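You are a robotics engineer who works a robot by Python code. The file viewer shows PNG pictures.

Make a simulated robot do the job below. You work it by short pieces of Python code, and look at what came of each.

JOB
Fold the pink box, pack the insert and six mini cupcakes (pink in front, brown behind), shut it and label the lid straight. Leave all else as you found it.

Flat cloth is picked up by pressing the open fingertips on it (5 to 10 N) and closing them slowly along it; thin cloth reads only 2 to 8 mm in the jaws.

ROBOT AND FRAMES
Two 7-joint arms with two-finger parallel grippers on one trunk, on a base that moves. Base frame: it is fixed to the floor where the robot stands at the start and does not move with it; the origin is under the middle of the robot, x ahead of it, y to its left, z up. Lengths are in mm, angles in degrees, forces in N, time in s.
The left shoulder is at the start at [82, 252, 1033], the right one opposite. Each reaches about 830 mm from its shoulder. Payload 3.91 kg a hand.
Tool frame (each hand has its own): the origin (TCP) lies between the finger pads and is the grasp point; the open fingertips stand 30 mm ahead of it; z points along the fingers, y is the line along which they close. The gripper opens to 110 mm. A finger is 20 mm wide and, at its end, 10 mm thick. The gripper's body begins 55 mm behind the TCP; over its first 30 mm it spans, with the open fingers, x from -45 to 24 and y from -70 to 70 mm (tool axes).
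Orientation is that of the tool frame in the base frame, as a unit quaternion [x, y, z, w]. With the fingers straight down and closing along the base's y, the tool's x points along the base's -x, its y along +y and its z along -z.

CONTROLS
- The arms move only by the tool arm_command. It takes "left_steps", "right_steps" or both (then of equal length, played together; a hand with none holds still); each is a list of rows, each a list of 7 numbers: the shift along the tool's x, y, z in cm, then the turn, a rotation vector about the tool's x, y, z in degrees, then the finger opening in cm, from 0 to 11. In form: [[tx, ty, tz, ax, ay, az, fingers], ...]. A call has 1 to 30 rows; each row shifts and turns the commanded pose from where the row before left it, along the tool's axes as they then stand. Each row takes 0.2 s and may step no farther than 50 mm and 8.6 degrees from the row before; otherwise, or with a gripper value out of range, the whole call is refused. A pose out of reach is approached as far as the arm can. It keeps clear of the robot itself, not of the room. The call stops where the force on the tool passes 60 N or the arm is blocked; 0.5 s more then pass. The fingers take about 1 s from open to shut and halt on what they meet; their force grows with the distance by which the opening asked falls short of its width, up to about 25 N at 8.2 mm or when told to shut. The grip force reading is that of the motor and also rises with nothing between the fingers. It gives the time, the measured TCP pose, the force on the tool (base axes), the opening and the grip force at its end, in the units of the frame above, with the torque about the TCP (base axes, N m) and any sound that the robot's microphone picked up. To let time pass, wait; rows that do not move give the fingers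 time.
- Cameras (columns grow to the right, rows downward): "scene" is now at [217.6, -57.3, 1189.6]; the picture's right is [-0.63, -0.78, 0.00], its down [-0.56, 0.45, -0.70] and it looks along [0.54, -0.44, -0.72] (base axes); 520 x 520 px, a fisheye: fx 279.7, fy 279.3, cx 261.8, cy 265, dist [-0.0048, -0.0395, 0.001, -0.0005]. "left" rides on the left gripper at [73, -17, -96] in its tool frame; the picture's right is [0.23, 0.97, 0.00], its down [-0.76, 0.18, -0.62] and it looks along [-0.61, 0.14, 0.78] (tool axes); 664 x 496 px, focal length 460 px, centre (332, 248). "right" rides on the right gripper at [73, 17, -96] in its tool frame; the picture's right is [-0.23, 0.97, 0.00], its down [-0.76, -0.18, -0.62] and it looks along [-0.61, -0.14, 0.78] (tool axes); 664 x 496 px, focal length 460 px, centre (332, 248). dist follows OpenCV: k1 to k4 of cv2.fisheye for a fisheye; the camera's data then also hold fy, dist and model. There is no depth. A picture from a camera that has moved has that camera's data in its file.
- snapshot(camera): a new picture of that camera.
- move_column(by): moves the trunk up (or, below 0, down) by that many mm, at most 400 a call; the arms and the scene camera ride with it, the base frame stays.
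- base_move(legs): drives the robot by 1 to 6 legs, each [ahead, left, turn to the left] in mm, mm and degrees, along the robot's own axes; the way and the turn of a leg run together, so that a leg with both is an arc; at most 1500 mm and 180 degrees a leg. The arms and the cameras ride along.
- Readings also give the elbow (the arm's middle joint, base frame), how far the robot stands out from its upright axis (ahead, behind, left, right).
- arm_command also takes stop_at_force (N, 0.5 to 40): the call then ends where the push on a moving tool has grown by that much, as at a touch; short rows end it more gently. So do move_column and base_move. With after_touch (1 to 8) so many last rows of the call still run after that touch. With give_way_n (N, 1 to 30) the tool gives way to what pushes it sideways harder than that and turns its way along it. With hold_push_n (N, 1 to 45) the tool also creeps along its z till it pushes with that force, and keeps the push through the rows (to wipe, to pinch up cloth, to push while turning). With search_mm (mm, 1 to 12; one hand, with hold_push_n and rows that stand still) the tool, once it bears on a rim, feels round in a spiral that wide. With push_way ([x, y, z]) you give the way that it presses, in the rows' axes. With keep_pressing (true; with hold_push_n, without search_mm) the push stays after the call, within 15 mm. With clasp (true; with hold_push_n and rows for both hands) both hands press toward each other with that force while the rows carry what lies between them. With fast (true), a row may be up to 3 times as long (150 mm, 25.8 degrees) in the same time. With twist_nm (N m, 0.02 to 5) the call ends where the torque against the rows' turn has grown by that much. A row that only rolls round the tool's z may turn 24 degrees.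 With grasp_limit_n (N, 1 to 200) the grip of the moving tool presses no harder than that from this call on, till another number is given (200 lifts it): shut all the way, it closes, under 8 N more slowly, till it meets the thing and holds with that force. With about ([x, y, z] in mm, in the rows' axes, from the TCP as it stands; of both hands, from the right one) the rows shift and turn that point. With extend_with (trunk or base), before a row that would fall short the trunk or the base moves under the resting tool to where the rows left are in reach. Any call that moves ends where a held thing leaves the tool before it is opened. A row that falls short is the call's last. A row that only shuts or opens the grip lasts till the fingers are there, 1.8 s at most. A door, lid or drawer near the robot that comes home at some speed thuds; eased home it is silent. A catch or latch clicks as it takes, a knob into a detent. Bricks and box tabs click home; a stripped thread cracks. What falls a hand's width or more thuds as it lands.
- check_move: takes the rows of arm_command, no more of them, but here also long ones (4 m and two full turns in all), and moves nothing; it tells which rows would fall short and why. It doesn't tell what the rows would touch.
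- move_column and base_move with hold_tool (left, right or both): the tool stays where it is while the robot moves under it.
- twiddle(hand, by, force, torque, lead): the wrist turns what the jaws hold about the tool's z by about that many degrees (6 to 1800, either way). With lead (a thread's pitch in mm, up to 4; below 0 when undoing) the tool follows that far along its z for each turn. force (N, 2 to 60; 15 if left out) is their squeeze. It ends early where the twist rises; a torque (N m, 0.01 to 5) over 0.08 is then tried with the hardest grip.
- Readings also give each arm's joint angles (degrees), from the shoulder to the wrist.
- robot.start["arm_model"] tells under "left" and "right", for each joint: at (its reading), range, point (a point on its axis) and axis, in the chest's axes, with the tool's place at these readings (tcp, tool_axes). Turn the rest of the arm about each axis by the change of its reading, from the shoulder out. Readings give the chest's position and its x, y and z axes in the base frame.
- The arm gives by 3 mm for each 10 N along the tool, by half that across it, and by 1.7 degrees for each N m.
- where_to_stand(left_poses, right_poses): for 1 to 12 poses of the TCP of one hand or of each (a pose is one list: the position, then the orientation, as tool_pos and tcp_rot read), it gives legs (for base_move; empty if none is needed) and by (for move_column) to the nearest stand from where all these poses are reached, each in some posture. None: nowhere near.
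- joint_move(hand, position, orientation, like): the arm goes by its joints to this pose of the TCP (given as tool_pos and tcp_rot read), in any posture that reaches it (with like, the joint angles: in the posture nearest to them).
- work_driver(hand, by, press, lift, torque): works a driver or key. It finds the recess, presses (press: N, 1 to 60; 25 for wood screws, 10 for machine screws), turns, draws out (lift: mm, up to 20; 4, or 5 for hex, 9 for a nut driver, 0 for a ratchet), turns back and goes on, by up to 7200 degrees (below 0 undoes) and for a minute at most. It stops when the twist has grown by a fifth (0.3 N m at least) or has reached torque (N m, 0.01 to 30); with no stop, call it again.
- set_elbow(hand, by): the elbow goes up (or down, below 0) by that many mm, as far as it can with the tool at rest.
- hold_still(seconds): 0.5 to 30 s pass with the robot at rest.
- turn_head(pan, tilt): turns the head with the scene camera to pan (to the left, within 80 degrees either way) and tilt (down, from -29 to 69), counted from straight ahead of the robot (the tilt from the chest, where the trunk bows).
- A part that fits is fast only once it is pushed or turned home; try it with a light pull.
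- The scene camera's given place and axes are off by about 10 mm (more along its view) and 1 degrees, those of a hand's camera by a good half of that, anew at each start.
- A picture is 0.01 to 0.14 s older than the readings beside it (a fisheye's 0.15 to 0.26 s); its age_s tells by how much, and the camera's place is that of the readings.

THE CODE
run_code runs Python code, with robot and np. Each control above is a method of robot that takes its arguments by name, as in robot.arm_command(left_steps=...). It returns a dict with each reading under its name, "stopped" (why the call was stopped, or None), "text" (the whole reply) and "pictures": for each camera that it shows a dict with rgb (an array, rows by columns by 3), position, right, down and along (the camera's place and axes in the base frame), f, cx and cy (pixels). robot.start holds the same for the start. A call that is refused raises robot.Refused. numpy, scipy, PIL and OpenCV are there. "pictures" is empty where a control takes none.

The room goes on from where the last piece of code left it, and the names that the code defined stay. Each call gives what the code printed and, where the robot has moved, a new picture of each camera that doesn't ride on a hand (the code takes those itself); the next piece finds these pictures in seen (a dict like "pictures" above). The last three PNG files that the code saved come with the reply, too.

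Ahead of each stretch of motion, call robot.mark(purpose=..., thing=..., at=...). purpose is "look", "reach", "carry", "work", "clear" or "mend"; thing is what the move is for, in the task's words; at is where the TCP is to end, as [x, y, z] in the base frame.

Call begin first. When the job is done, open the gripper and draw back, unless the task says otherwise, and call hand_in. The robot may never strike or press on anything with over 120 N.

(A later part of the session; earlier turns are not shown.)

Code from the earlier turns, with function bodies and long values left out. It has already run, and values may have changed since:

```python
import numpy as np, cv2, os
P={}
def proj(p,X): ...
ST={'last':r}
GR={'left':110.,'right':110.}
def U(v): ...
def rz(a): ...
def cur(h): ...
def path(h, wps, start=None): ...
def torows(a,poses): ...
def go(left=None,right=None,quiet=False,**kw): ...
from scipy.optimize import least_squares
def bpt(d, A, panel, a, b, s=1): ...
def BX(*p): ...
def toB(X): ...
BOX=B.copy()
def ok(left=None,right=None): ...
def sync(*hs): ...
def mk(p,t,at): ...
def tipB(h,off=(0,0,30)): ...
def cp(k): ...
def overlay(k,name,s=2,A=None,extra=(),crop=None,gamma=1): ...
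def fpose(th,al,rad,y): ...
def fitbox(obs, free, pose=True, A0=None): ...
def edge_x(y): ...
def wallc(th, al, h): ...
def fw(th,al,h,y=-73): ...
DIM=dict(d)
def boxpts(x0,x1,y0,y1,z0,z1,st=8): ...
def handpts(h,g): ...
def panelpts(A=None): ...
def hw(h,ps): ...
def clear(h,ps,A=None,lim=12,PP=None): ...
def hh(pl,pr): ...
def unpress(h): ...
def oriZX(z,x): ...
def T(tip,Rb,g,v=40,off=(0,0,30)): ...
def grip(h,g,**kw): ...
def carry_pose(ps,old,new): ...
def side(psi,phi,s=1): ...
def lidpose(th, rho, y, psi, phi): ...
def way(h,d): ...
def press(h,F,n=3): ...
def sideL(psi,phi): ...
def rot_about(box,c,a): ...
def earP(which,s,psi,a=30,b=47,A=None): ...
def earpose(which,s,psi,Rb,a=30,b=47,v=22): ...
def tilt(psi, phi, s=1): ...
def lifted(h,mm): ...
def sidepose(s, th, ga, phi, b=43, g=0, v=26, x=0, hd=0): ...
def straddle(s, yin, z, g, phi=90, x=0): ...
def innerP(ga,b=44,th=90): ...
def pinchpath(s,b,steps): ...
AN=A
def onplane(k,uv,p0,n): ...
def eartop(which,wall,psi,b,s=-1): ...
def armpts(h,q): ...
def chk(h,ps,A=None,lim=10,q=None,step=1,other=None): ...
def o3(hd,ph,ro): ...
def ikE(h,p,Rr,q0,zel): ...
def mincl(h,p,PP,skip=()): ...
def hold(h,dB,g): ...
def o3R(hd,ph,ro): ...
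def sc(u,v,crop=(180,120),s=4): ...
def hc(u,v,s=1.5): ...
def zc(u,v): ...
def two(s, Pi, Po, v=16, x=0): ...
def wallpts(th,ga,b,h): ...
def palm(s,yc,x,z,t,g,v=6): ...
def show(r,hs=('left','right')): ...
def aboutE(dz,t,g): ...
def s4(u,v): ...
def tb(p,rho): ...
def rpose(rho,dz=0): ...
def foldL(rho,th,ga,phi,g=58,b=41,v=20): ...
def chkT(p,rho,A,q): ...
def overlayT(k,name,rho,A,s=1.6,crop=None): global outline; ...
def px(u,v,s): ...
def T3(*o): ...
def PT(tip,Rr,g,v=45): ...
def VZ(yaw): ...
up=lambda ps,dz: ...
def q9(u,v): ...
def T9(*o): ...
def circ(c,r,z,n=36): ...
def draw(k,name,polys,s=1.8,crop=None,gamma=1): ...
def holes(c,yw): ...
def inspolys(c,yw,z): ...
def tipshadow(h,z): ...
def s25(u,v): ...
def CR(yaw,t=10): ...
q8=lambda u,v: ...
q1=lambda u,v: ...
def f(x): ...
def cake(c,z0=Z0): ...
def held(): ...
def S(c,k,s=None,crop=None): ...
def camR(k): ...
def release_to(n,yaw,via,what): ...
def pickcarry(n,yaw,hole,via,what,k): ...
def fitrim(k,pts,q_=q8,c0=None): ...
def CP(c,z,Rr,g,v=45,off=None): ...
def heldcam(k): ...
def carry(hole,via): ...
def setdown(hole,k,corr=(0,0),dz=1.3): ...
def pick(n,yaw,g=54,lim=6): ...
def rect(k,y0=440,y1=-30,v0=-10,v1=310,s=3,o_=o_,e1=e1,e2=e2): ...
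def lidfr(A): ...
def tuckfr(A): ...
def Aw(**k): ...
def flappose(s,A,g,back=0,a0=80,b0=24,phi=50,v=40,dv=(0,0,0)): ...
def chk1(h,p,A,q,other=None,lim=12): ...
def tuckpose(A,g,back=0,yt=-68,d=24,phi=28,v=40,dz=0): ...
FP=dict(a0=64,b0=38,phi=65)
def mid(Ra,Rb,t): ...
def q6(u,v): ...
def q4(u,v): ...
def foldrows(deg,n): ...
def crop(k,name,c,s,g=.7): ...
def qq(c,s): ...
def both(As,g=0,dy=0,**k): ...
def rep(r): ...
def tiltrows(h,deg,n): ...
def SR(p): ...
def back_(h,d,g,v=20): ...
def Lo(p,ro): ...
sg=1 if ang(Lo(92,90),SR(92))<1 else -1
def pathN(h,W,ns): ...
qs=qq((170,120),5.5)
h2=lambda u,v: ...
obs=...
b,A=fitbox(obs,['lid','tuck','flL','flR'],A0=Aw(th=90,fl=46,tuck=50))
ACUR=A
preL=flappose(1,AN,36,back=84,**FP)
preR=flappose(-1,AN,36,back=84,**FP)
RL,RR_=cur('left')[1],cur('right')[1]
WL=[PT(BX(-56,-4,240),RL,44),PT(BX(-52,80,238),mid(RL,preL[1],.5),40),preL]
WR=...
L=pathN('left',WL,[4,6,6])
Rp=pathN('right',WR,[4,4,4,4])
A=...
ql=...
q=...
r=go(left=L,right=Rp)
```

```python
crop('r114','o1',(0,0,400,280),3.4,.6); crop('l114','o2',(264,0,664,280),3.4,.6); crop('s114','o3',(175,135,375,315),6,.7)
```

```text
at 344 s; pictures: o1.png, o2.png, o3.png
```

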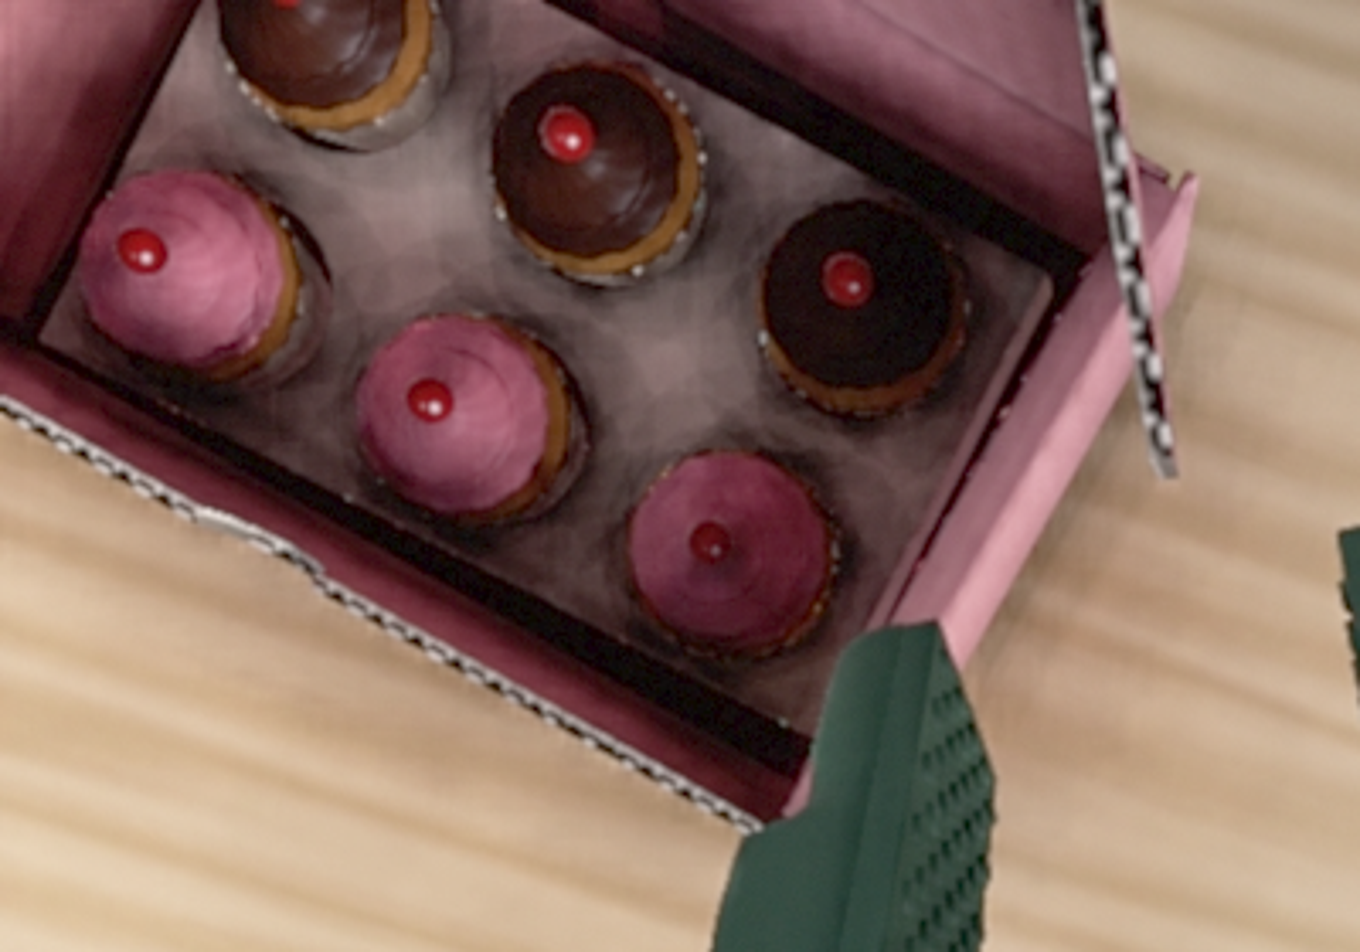

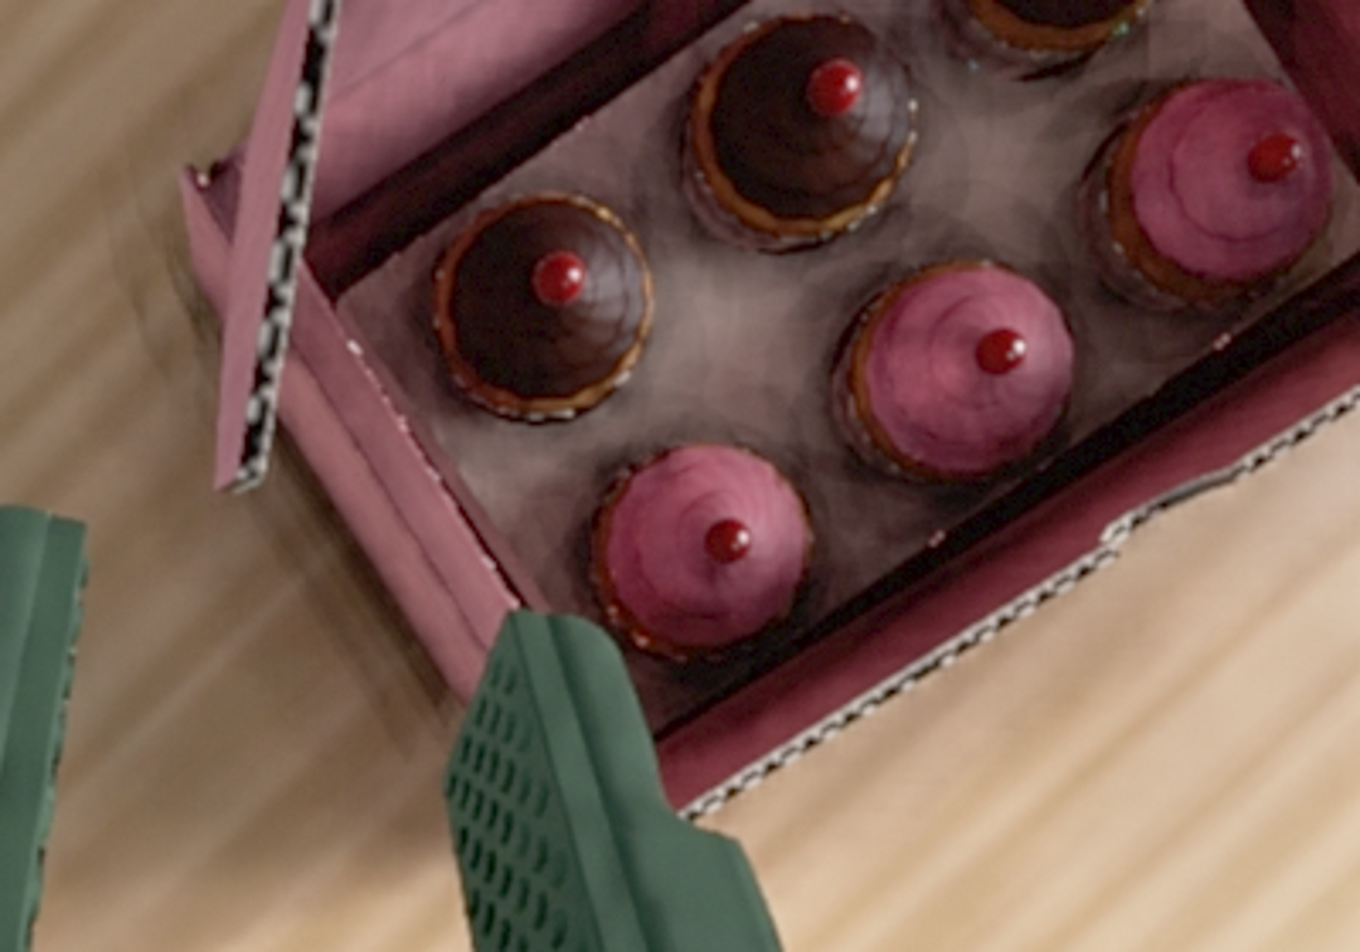

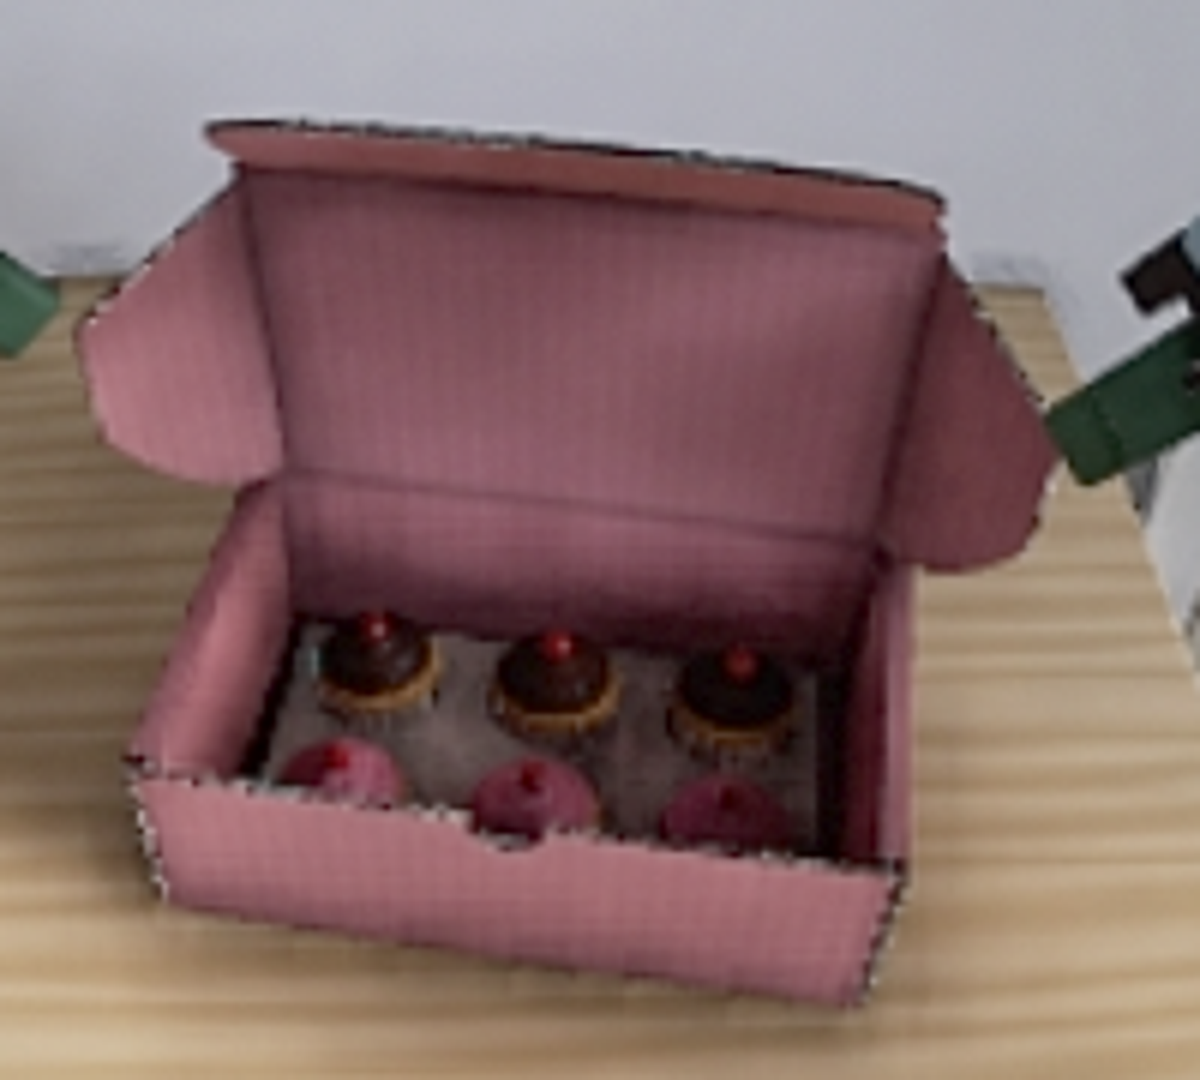

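```python
def fit2(obs,lines,freeA,freeD,A0=None,pose=True,wD=0.15):
    A0=dict(A0 or AN); nA=len(freeA)
    def un(x):
        A=dict(A0); A.update(zip(freeA,x[3:3+nA])); D=dict(DIM); D.update(zip(freeD,x[3+nA:])); return A,D
    CP_={k:cp(k) for k in set([o[0] for o in obs]+[l[0] for l in lines])}
    def f(x):
        A,D=un(x); b=x[:3]; Q=rz(b[2]); ev=lambda a: eval(str(a),{},D)
        W=lambda pn,a,bb,s: Q.apply(bpt(D,A,pn,ev(a),ev(bb),s))+[b[0],b[1],BOX[2]]
        e=[(proj(CP_[k],W(pn,a,bb,s))-np.array(uv))*(1.5 if k[0]=='s' else 1) for k,uv,pn,a,bb,s in obs]
        for k,uv,p1,p2 in lines:
            u=proj(CP_[k],np.array([W(*p1)*(1-t)+W(*p2)*t for t in np.linspace(0,1,21)])); i=min(int(np.argmin(np.linalg.norm(u-uv,axis=1))),19); d=U(u[i+1]-u[i]); w=np.array(uv)-u[i]
            e.append([d[0]*w[1]-d[1]*w[0]])
        return np.r_[np.concatenate(e),(x[:3]-BOX[[0,1,3]])*(0.01 if pose else 100),(x[3:3+nA]-np.array([A0[k] for k in freeA]))*0.01,(x[3+nA:]-np.array([DIM[k] for k in freeD]))*wD]
    s=least_squares(f,np.r_[BOX[[0,1,3]],[A0[k] for k in freeA],[DIM[k] for k in freeD]],loss='soft_l1',f_scale=2)
    A,D=un(s.x); print('pose',s.x[:3],{k:round(float(v),1) for k,v in zip(freeA+freeD,s.x[3:])},'th',round(180-A['back']-A['lid'],1),'res',np.round(s.fun[:2*len(obs)+len(lines)],1))
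    return s.x[:3],A,D
qr=qq((0,0),3.4); ql_=qq((264,0),3.4); qs=qq((175,135),6)
obs=[('s114',qs(128,760),'out','-Do','Ho',1),('s114',qs(908,865),'out','-Do','Ho',-1),('s114',qs(163,893),'out','-Do',0,1),('s114',qs(868,1003),'out','-Do',0,-1),
     ('s114',qs(78,330),'fl','Fa','Fl',1),('s114',qs(238,166),'lid','Ld','Lw',1),('s114',qs(945,242),'lid','Ld','Lw',-1),
     ('s114',qs(284,470),'lid',0,'Lw',1),('s114',qs(878,546),'lid',0,'Lw',-1),('s114',qs(580,147),'tuck',60,0,1),
     ('r114',qr(1190,177),'out','Do','Ho',-1),('r114',qr(1166,476),'fl','Fa','Fl',-1),('r114',qr(195,514),'front','Hf','nw',1),('r114',qr(320,580),'front','Hf','nw',-1),
     ('l114',ql_(188,170),'out','Do','Ho',1),('l114',ql_(248,488),'fl','Fa','Fl',1),('l114',ql_(1108,548),'front','Hf','nw',1),('l114',ql_(1234,472),'front','Hf','nw',-1)]
HNG=(('lid',0,'Lw',1),('lid',0,'Lw',-1)); FRT=(('front','Hf','We',1),('front','Hf','We',-1))
lines=[('r114',qr(905,8),*HNG),('r114',qr(1085,135),*HNG),('l114',ql_(340,95),*HNG),('l114',ql_(480,5),*HNG),
       ('r114',qr(10,408),*FRT),('r114',qr(745,823),*FRT),('l114',ql_(695,810),*FRT),('l114',ql_(1350,403),*FRT)]
b,A,D=fit2(obs,lines,['lid','tuck','flL','flR','back','front'],['Hb','Hf','Ld','Fl','Fa'],A0=Aw(tuck=36))
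print(bpt(D,A,'lid',0,0),bpt(D,A,'front',D['Hf'],0))
b2,A2,D2=fit2(obs,lines,['lid','tuck','flL','flR','back','front'],['Ld'],A0=Aw(tuck=36))
```

```text
pose [ 568.7 -335.8  -11.7] {'lid': 5.2, 'tuck': 42.2, 'flL': 49.8, 'flR': 51.8, 'back': 92.2, 'front': 89.4, 'Hb': 66.7, 'Hf': 66.6, 'Ld': 125.6, 'Fl': 60.8, 'Fa': 100.8} th 82.6 res [-0.3  0.1 -0.5  0.7  0.   2.8 -1.6  0.6 -2.2  0.6  0.2  0.5 -0.5 -0.5
  0.6  0.5 -1.  -0.7 -3.7 -0.2  0.6 -1.3  0.   0.1  1.6  0.3 -1.9 -0.3
  2.2 -0.9  0.2 -0.6  2.6 -0.4 -1.   1.1 -3.9  1.2  0.1  0.5  0.1  0.2
  0.3  0.3]
[64.8  0.  66.6] [-68.    0.   66.6]
pose [ 568.7 -335.8  -11.7] {'lid': 7.2, 'tuck': 40.0, 'flL': 47.4, 'flR': 49.5, 'back': 92.3, 'front': 89.4, 'Ld': 128.7} th 80.5 res [-0.2  0.2 -0.4  0.7  0.1  2.8 -1.6  0.6 -1.8  1.1 -1.4  0.6  0.1 -0.2
  0.6  0.4 -1.  -0.8 -4.4 -0.2  0.7 -1.3 -0.  -0.   2.4  0.7 -1.2 -0.
  2.3 -0.9  0.2 -1.1  2.  -0.2 -1.7  1.4 -4.   1.1  0.   0.5  0.1  0.3
  0.4  0.5]
at 344 s; pictures: none, as the robot has not moved
```

```python
DIM['Hb']=66.3; DIM['Ld']=129.8; DIM['Fl']=59
AN.update(back=90.5,front=89.5,lid=9,tuck=40)
b,A,D=fit2(obs,lines,['lid','tuck','flL','flR'],[])
BOX[[0,1,3]]=b; AN.update(A); sync()
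L=path('left',[flappose(1,AN,30,back=48,v=25,**FP),flappose(1,AN,18,v=20,**FP)])
Rp=path('right',[flappose(-1,AN,30,back=48,v=25,**FP),flappose(-1,AN,18,v=20,**FP)])
if ok(left=L,right=Rp):
    r=go(left=L,right=Rp,quiet=True); rep(r)
    a,b_=cur('left'),cur('right')
    r=go(left=[(a[0],a[1],0)],right=[(b_[0],b_[1],0)],grasp_limit_n=22,quiet=True); rep(r)
S('right','r115',0); S('scene','s115',0); S('left','l115',0)
overlay('r115','o1',1.4,gamma=.7); overlay('l115','o2',1.4,gamma=.7)
```

```text
pose [ 568.3 -335.8  -11.6] {'lid': 9.1, 'tuck': 41.0, 'flL': 48.4, 'flR': 50.6} th 80.4 res [-0.3  0.5 -0.4  0.9  0.   3.1 -1.6  0.8 -1.7  1.8 -1.  -0.3  0.2 -1.2
  0.9 -0.1 -1.  -1.4 -4.2 -0.2  0.4 -0.7  0.   0.2  2.3  1.2 -1.3  0.4
  2.8 -0.2  0.1 -0.6  2.3  0.2 -1.3  1.7 -1.3  3.8  2.7  3.2 -0.4 -0.1
 -0.1  0. ]
[ 27.2 124.2 124.3] [  27.6 -118.4  122.3] F [0.2 0.  0.3] [ 0.5 -0.3  0.3] T [0.01, -0.01, 0.01] [-0.01, 0.0, 0.0] w 17.6 17.9 None
[ 27.6 124.4 124.1] [  27.5 -120.1  122.5] F [ 0.3  1.8 -0.2] [ 0.4 -1.4  0.5] T [-0.13, 0.06, 0.0] [0.09, 0.05, -0.02] w 2.4 2.4 None
at 347 s; pictures: scene, o1.png, o2.png
```

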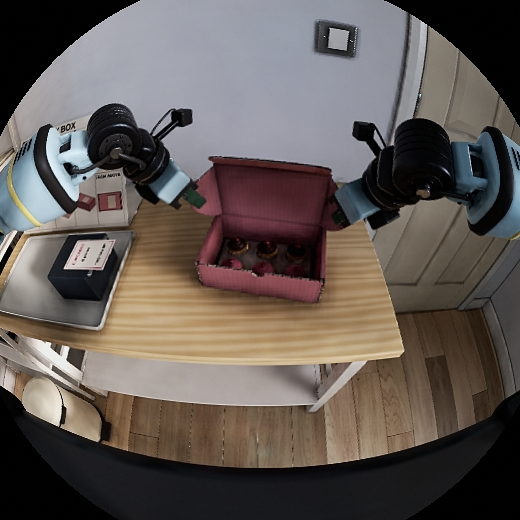

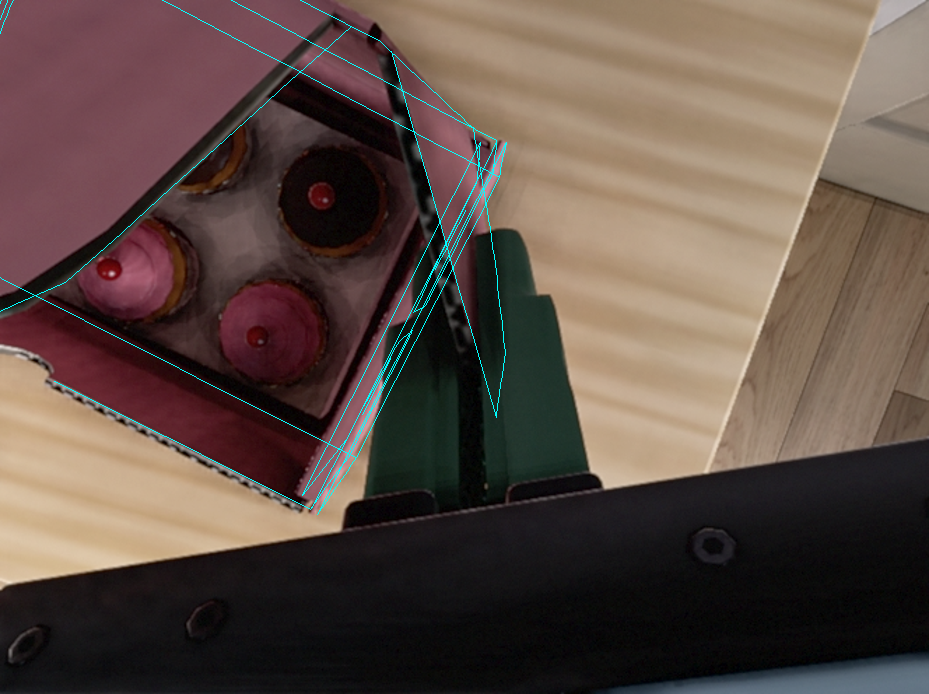

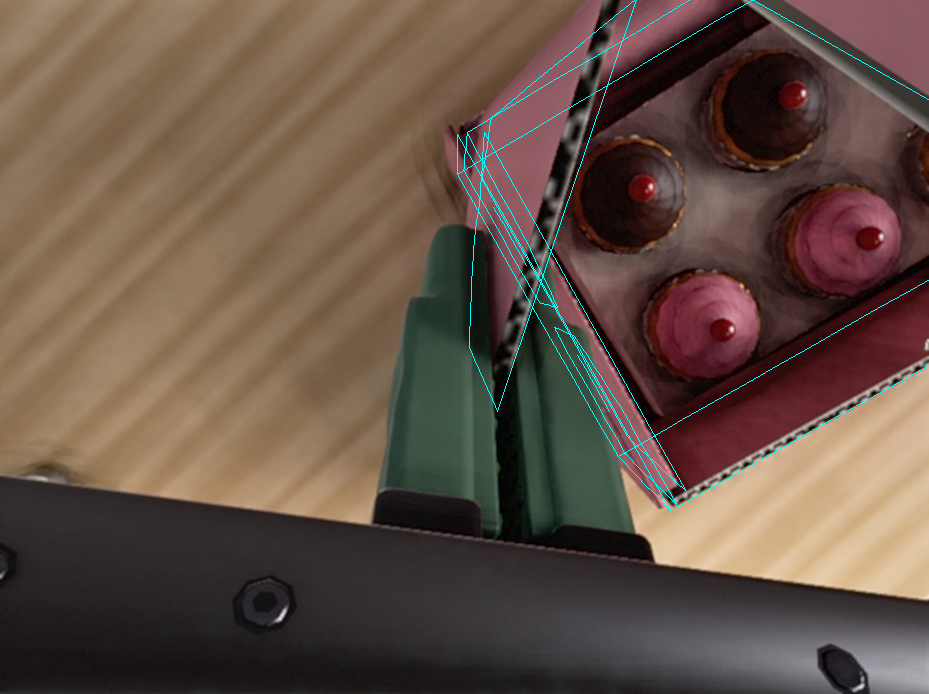

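```python
B0=BOX.copy(); B1=np.array([584,-322,783,-2.0]); fL0,fR0=AN['flL'],AN['flR']; th0=180-AN['back']-AN['lid']
L=[];Rp=[]; n=9
for i in range(1,n+1):
    t=i/n; BOX[:]=B0+(B1-B0)*min(1,t*1.3)
    th=np.interp(t,[0,.3,.8,1],[th0,86,86,80]); f=min(1,t/0.9)
    A=Aw(th=th,flL=fL0+(95-fL0)*f,flR=fR0+(95-fR0)*f)
    L.append(flappose(1,A,0,**FP)[:3]); Rp.append(flappose(-1,A,0,**FP)[:3])
AN.update(A)
mx=max(np.linalg.norm(x[3:6]) for x in torows(cur('left'),L)+torows(cur('right'),Rp)); print(mx)
if mx<8.55 and ok(left=L,right=Rp):
    mk('mend','side flaps of the lid',flappose(-1,Aw(th=48),0,**FP)[0])
    r=go(left=L,right=Rp,quiet=True); rep(r); print(toB(L[-1][0]+L[-1][1].apply([0,0,30])))
    S('right','r116',0); S('scene','s116',0); S('left','l116',0)
    overlay('r116','o1',1.6,gamma=.6); overlay('l116','o2',1.6,gamma=.6); overlay('s116','o3',4,crop=(130,90,390,320),gamma=.8)
```

```text
7.435318475928601
[ 19.   95.1 122.1] [ 20.9 -92.2 120.1] F [-0.4  2.5 -2.8] [ 0.3 -2.   0.6] T [0.15, -0.21, 0.08] [0.08, 0.22, -0.05] w 2.4 2.4 None
[ 18.4  93.6 122.8]
at 349 s; pictures: scene, o1.png, o2.png, o3.png
```

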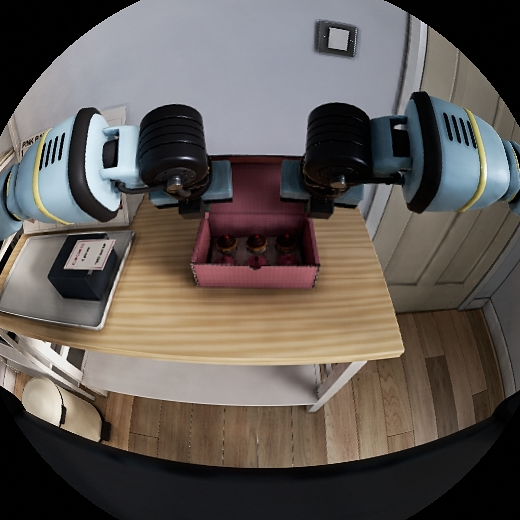

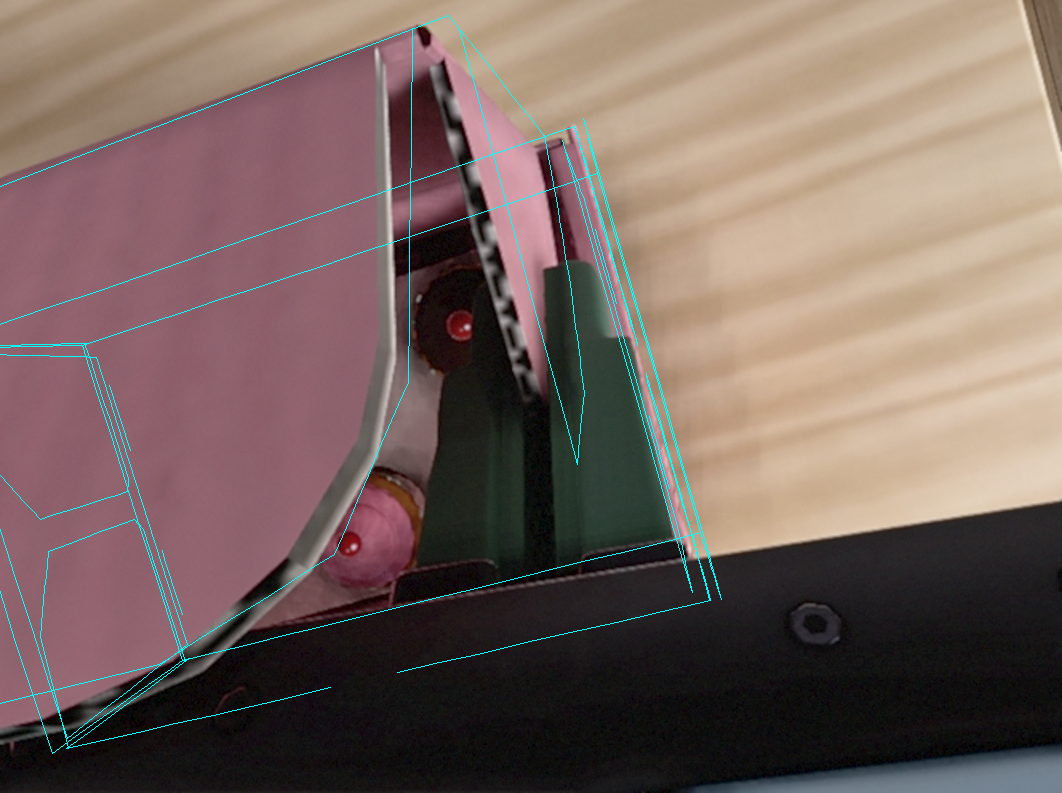

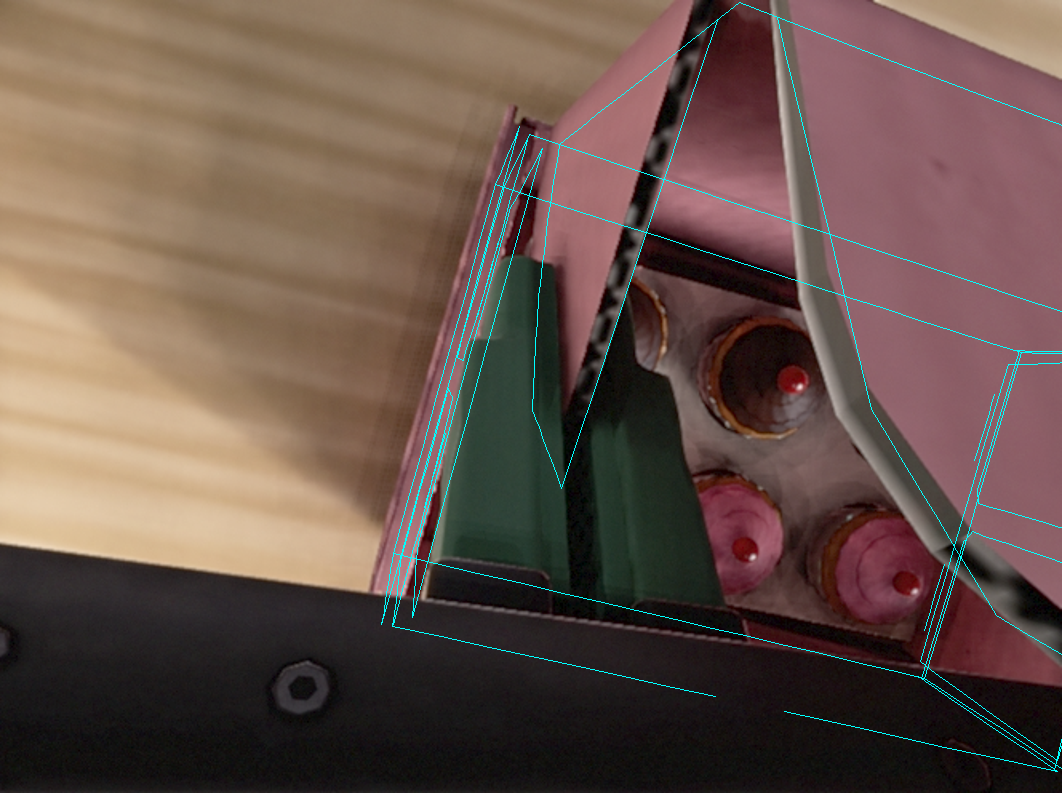

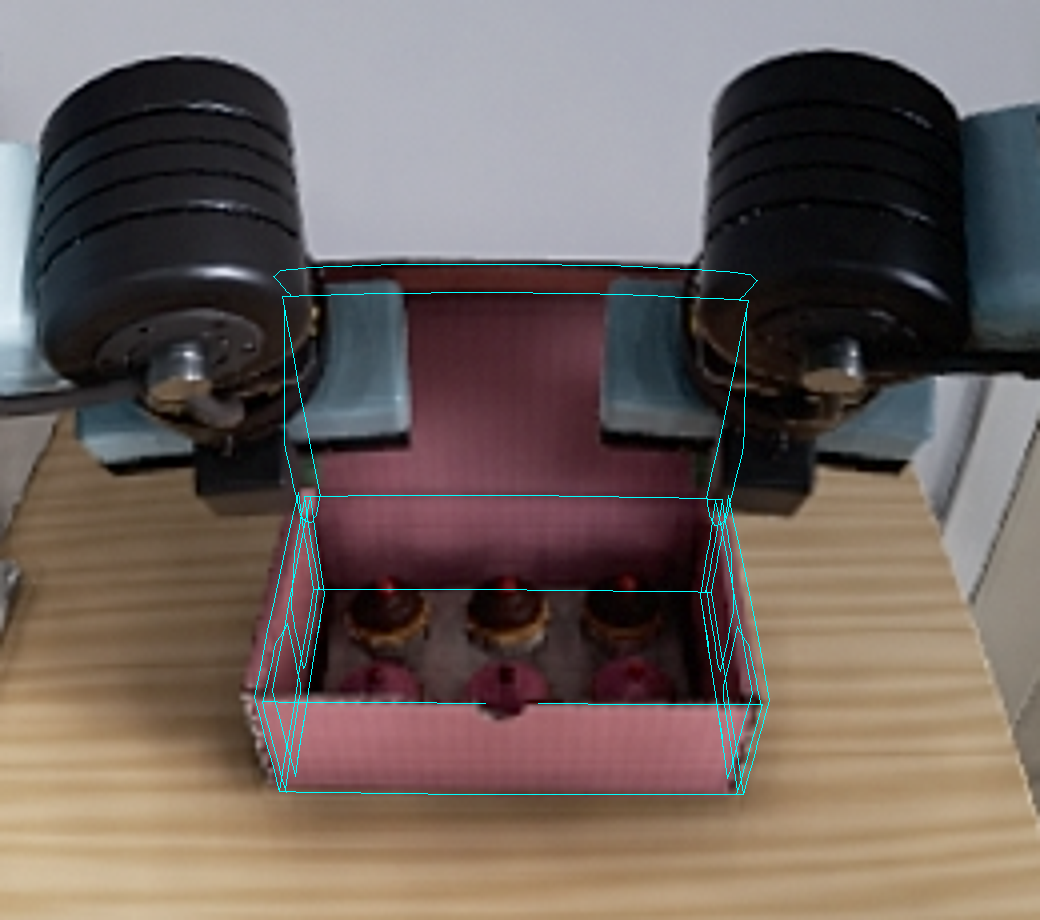

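```python
BOX[[0,1,3]]=[586,-318,-3.3]
hin=BX(lidfr(AN)[0]); axh=rz(BOX[3]).apply([0,-1,0])
L,Rp=tiltrows('left',32,7),tiltrows('right',32,7)
L=[(p+[0,0,-1.0*min(1,(i+1)/3)],Q,g) for i,(p,Q,g) in enumerate(L)]
print([np.round(toB(x[-1][0]+x[-1][1].apply([0,0,30])),1) for x in (L,Rp)],clear('right',Rp[-1],A=Aw(th=48,fl=95)),clear('left',L[-1],A=Aw(th=48,fl=95)))
if ok(left=L,right=Rp):
    r=go(left=L,right=Rp,quiet=True); rep(r); print(r['left_joint angles'],r['right_joint angles'])
    AN.update(Aw(th=48,fl=95))
    S('right','r117',0); S('scene','s117',0); S('left','l117',0)
    overlay('r117','o1',1.6,gamma=.6); overlay('l117','o2',1.6,gamma=.6); overlay('s117','o3',4,crop=(130,130,390,320),gamma=.8)
```

```text
[array([-7.5, 89.8, 85.5]), array([ -3.9, -97.2,  88.7])] {'fing-flR': 1, 'fing-outR': 11, 'fing-innR': 11, 'zmin': {'fing': 79, 'body': 77, 'cam': 185}} {'fing-flL': 0, 'fing-outL': 12, 'fing-innL': 8, 'zmin': {'fing': 76, 'body': 73, 'cam': 182}}
[-7.6 92.2 85.7] [ -2.2 -95.3  86.6] F [0.1 1.7 2.8] [ 1.8 -0.6  3.5] T [0.02, -0.27, 0.05] [-0.1, -0.2, -0.03] w 2.4 2.4 None
[125.3, 29.0, -107.8, 124.1, -164.8, 91.8, 111.5] [137.0, 22.4, -119.2, 122.7, -157.6, 88.1, 121.3]
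at 351 s; pictures: scene, o1.png, o2.png, o3.png
```

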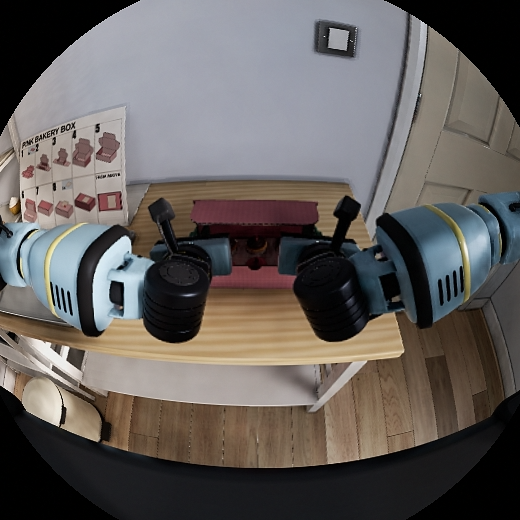

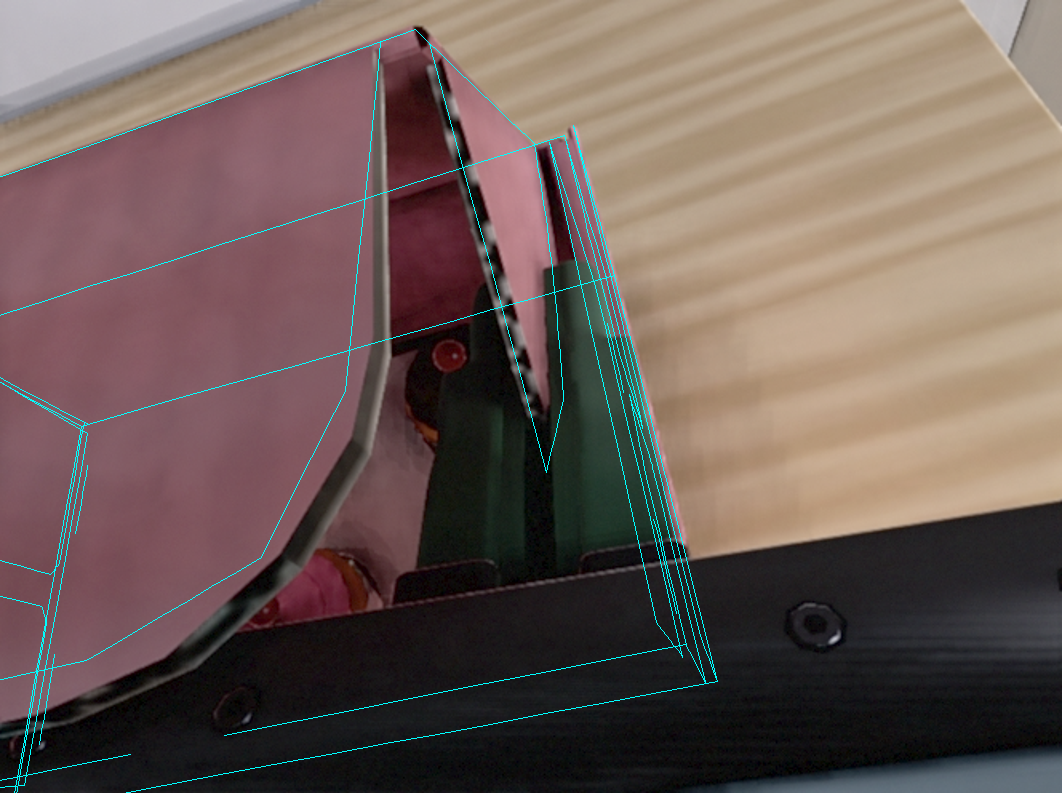

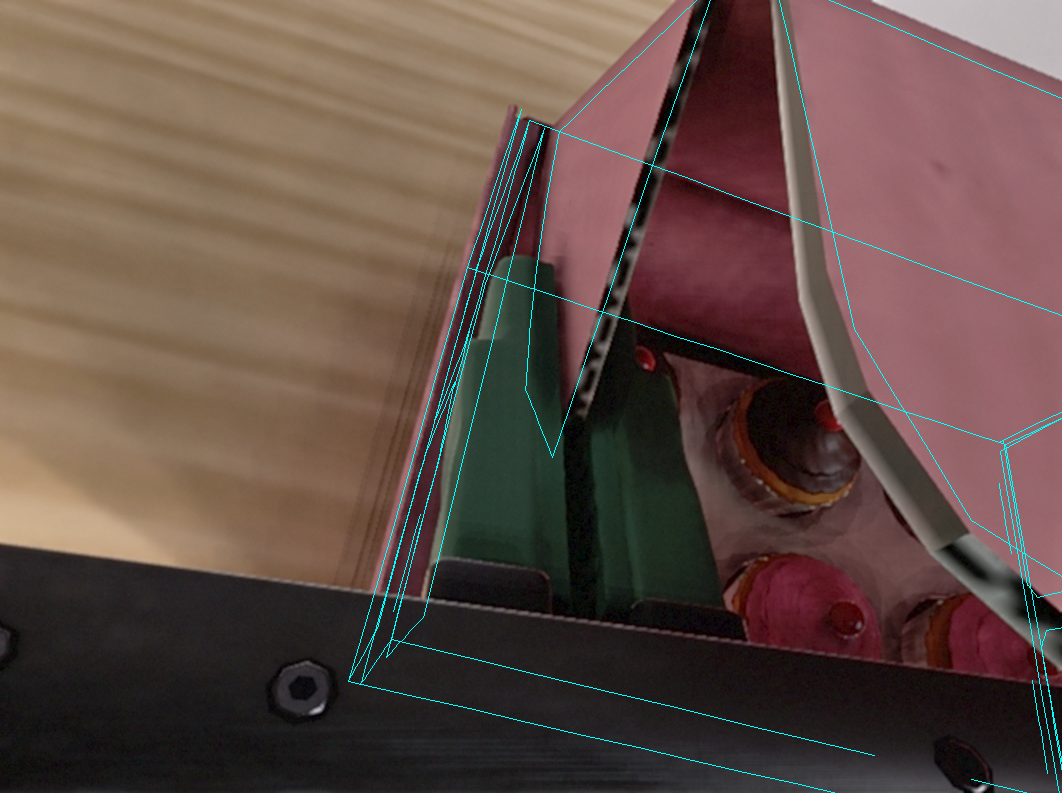

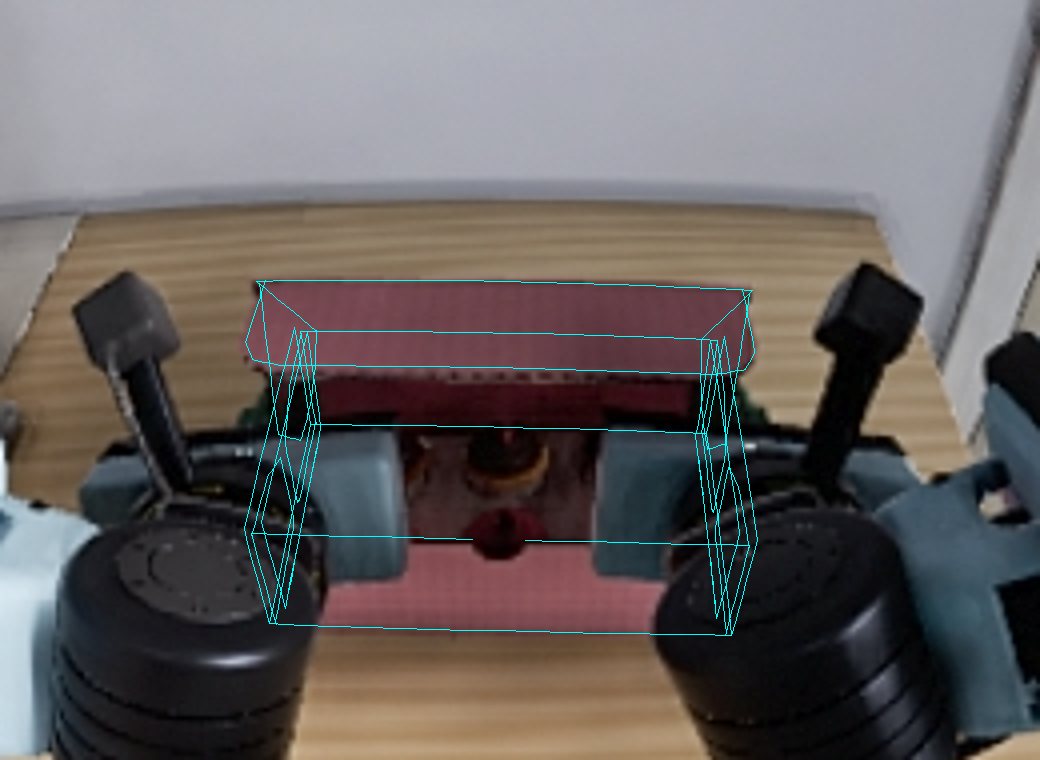

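```python
qs=qq((130,130),4)
obs=[('s117',qs(256,284),'lid','Ld','Lw',1),('s117',qs(753,291),'lid','Ld','Lw',-1),('s117',qs(500,377),'tuck',60,0,1),('s117',qs(500,543),'front','Hf',0,1),
     ('r117',px(573,128,1.6),'out','Do','Ho',-1),('l117',px(513,106,1.6),'out','Do','Ho',1),('r117',px(422,33,1.6),'lid','Ld','Lw',-1),('r117',px(537,148,1.6),'lid',0,'Lw',-1),('l117',px(553,127,1.6),'lid',0,'Lw',1)]
b,A,D=fit2(obs,[],['lid','tuck'],[])
BOX[[0,1,3]]=b; AN.update(A)
def strad(th,t,p,w,y=35,lift=0,v=20,info=False):
    A=Aw(th=th,tuck=t); C=tuckfr(A)[0][[0,2]]; thr,ps_,pr=np.radians([th,180-th+t,p])
    n1=np.array([np.sin(thr),np.cos(thr)]); n2=np.array([np.sin(ps_),-np.cos(ps_)]); l=np.array([np.sin(pr),np.cos(pr)]); zd=np.array([np.cos(pr),-np.sin(pr)])
    e2=max(0,8*(n2@l))
    M=np.linalg.solve(np.array([n1,n2]),np.array([1.5+n1@C-w/2*(n1@l),1.5+e2+n2@C+w/2*(n2@l)]))
    if info: print((th,t,p),'M',np.round(M,1),'d1 %.0f d2 %.0f'%((M+w/2*l-C)@[np.cos(thr),-np.sin(thr)],(M-w/2*l-C)@[np.cos(ps_),np.sin(ps_)]),'tucktip',np.round(bpt(DIM,A,'tuck',60,0)[[0,2]]))
    M=M-lift*zd
    return T((M[0],y,M[1]),SR(p),w,v)
SEQ=[(47,52,100),(46,68,94),(44,84,87),(41,98,80),(36,106,72),(31,108,66),(26,107,62),(20,102,58)]
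for s_ in SEQ: strad(*s_,44,info=True)
sync('left'); pre=strad(47,52,100,44,lift=24)
WL=[back_('left',38,16),T((-92,122,128),Lo(42,sg*12),20),T((-112,104,192),Lo(66,sg*43),32),T((-80,62,204),Lo(87,sg*72),44),pre]
L=pathN('left',WL,[2,4,6,5,4]); print(max(np.linalg.norm(x[3:6]) for x in torows(cur('left'),L)))
ql=np.array(ST['last']['left_joint angles'])
for i in list(range(0,len(L),2)): ql=chk1('left',L[i],AN,ql,cur('right'),lim=15)
for s_ in SEQ: ql=chk1('left',strad(*s_,44),Aw(th=s_[0],tuck=s_[1],fl=88),ql,cur('right'),lim=8)
print(ok(left=L))
```

```text
pose [ 585.2 -318.2   -3. ] {'lid': 41.6, 'tuck': 43.7} th 47.9 res [-0.1 -0.3 -0.   0.2 -0.6 -0.  -0.  -0.9 -0.5 -1.6  4.   3.8 -1.6  0.4
 -1.7 -1.8  2.9  4.5]
(47, 52, 100) M [-32.9 156. ] d1 14 d2 33 tucktip [-81. 156.]
(46, 68, 94) M [-30.5 148. ] d1 20 d2 31 tucktip [-79. 137.]
(44, 84, 87) M [-29.3 138.8] d1 25 d2 31 tucktip [-73. 118.]
(41, 98, 80) M [-28.6 128.6] d1 31 d2 33 tucktip [-64. 101.]
(36, 106, 72) M [-30.7 117. ] d1 34 d2 35 tucktip [-59.  86.]
(31, 108, 66) M [-33.9 107.5] d1 35 d2 36 tucktip [-58.  75.]
(26, 107, 62) M [-37.4  99. ] d1 35 d2 35 tucktip [-59.  64.]
(20, 102, 58) M [-42.7  89.3] d1 33 d2 34 tucktip [-64.  51.]
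7.134490697344871
[-24.  92.  93.] {'fing-flL': 3, 'fing-outL': 15, 'fing-innL': 15} zmin 79 q [132, 27, -113, 128, -161, 94, 118] 0.0 elb [398, 61, 1068] wr [363, -226, 960] 32
[-54.  98. 107.] {'fing-flL': 8} zmin 98 q [136, 30, -111, 134, -153, 94, 113] 0.0 elb [389, 76, 1088] wr [341, -213, 991] 45
[-79. 114. 121.] {} zmin 111 q [142, 35, -108, 138, -137, 88, 100] 0.0 elb [369, 105, 1117] wr [337, -192, 1036] 69
[-95. 119. 138.] {} zmin 128 q [147, 38, -104, 137, -121, 83, 85] 0.0 elb [353, 119, 1139] wr [344, -183, 1080] 82
[-102.  112.  159.] {} zmin 148 q [150, 38, -100, 131, -107, 81, 67] 0.0 elb [347, 119, 1155] wr [361, -188, 1120] 82
[-108.  107.  181.] {} zmin 170 q [152, 36, -96, 125, -93, 84, 50] 0.0 elb [346, 109, 1167] wr [380, -197, 1158] 85
[-105.   95.  194.] {} zmin 185 q [151, 33, -94, 116, -84, 87, 33] 0.0 elb [355, 93, 1169] wr [410, -211, 1184] 90
[-93.  78. 199.] {} zmin 193 q [148, 28, -92, 105, -77, 90, 15] 0.0 elb [370, 67, 1163] wr [454, -228, 1197] 84
[-80.  62. 204.] {} zmin 202 q [146, 22, -90, 92, -72, 96, -2] 0.0 elb [385, 32, 1157] wr [497, -252, 1207] 76
[-54.  48. 192.] {} zmin 190 q [142, 16, -90, 79, -70, 100, -17] 0.0 elb [398, -1, 1140] wr [547, -266, 1194] 69
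[-29.  35. 180.] {} zmin 174 q [139, 9, -90, 62, -69, 105, -34] 0.0 elb [407, -46, 1124] wr [596, -284, 1179] 64
[-33.  35. 156.] {'fing-lidL': 2, 'fing-tuckL': 2} zmin 150 q [137, 10, -91, 66, -70, 102, -33] 0.0 elb [410, -38, 1113] wr [592, -284, 1156] 53
[-30.  35. 148.] {'fing-lidL': 3, 'fing-tuckL': 3} zmin 146 q [138, 13, -91, 73, -74, 98, -29] 0.0 elb [409, -23, 1114] wr [572, -283, 1151] 52
[-29.  35. 139.] {'fing-lidL': 2, 'fing-tuckL': 2} zmin 137 q [138, 15, -92, 81, -79, 92, -25] 0.0 elb [407, -7, 1115] wr [546, -281, 1142] 52
[-29.  35. 129.] {'fing-lidL': 2, 'fing-tuckL': 2} zmin 123 q [138, 18, -94, 89, -86, 88, -20] 0.0 elb [404, 6, 1115] wr [520, -280, 1128] 47
[-31.  35. 117.] {'fing-lidL': 2, 'fing-tuckL': 3} zmin 107 q [138, 20, -95, 97, -94, 84, -12] 0.0 elb [402, 18, 1114] wr [488, -278, 1109] 29
[-34.  35. 108.] {'fing-lidL': 2, 'fing-tuckL': 3} zmin 95 q [138, 21, -97, 103, -101, 82, -6] 0.0 elb [401, 25, 1112] wr [464, -277, 1092] 22
[-37.  35.  99.] {'fing-lidL': 2, 'fing-tuckL': 3} zmin 84 q [138, 21, -99, 108, -107, 81, -2] 0.0 elb [401, 28, 1109] wr [446, -276, 1076] 18
[-43.  35.  89.] {'fing-frontL': 7, 'fing-lidL': 3, 'fing-tuckL': 2} zmin 72 q [137, 22, -100, 112, -113, 81, 3] 0.0 elb [402, 29, 1104] wr [428, -275, 1059] 13
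True
at 351 s; pictures: scene
```

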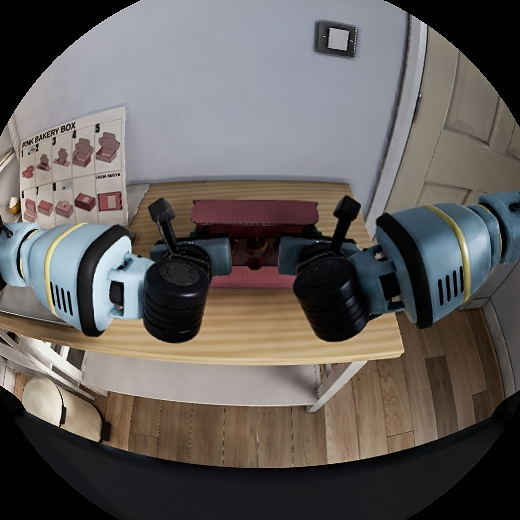

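```python
YS=18; WS=47
pre=strad(47.5,52,100,WS,y=YS,lift=22)
WL=[back_('left',38,16),T((-92,122,128),Lo(42,sg*12),20),T((-112,104,192),Lo(66,sg*43),32),T((-80,58,204),Lo(87,sg*72),WS),pre]
a=cur('left'); GR['left']=16
L=pathN('left',WL,[2,4,6,5,4]); GR['left']=0
print([hh(p,cur('right')) for p in L[-6:]],hh(strad(47.5,52,100,WS,y=YS)[:3],cur('right')))
mk('mend','lid of the pink box',strad(47.5,52,100,WS,y=YS)[0])
r=go(left=[(a[0],a[1],16)],grasp_limit_n=200,quiet=True); rep(r)
S('right','r118a',0); S('scene','s118a',0)
d=np.abs(P['r118a']['rgb'].astype(int)-P['r117']['rgb']).mean(); print('image change',d)
overlay('r118a','o1',1.4,gamma=.6); overlay('s118a','o3',4,crop=(130,130,390,320),gamma=.8)
```

```text
[76, 72, 65, 59, 54, 50] 37
[-4.  91.9 85.9] [ -1.9 -95.2  86.7] F [0.5 0.8 0.2] [ 1.7 -1.4  3.5] T [0.01, 0.01, 0.0] [-0.1, -0.2, -0.03] w 16.5 2.4 None
image change 1.561620473830807
at 351 s; pictures: scene, o1.png, o3.png
```

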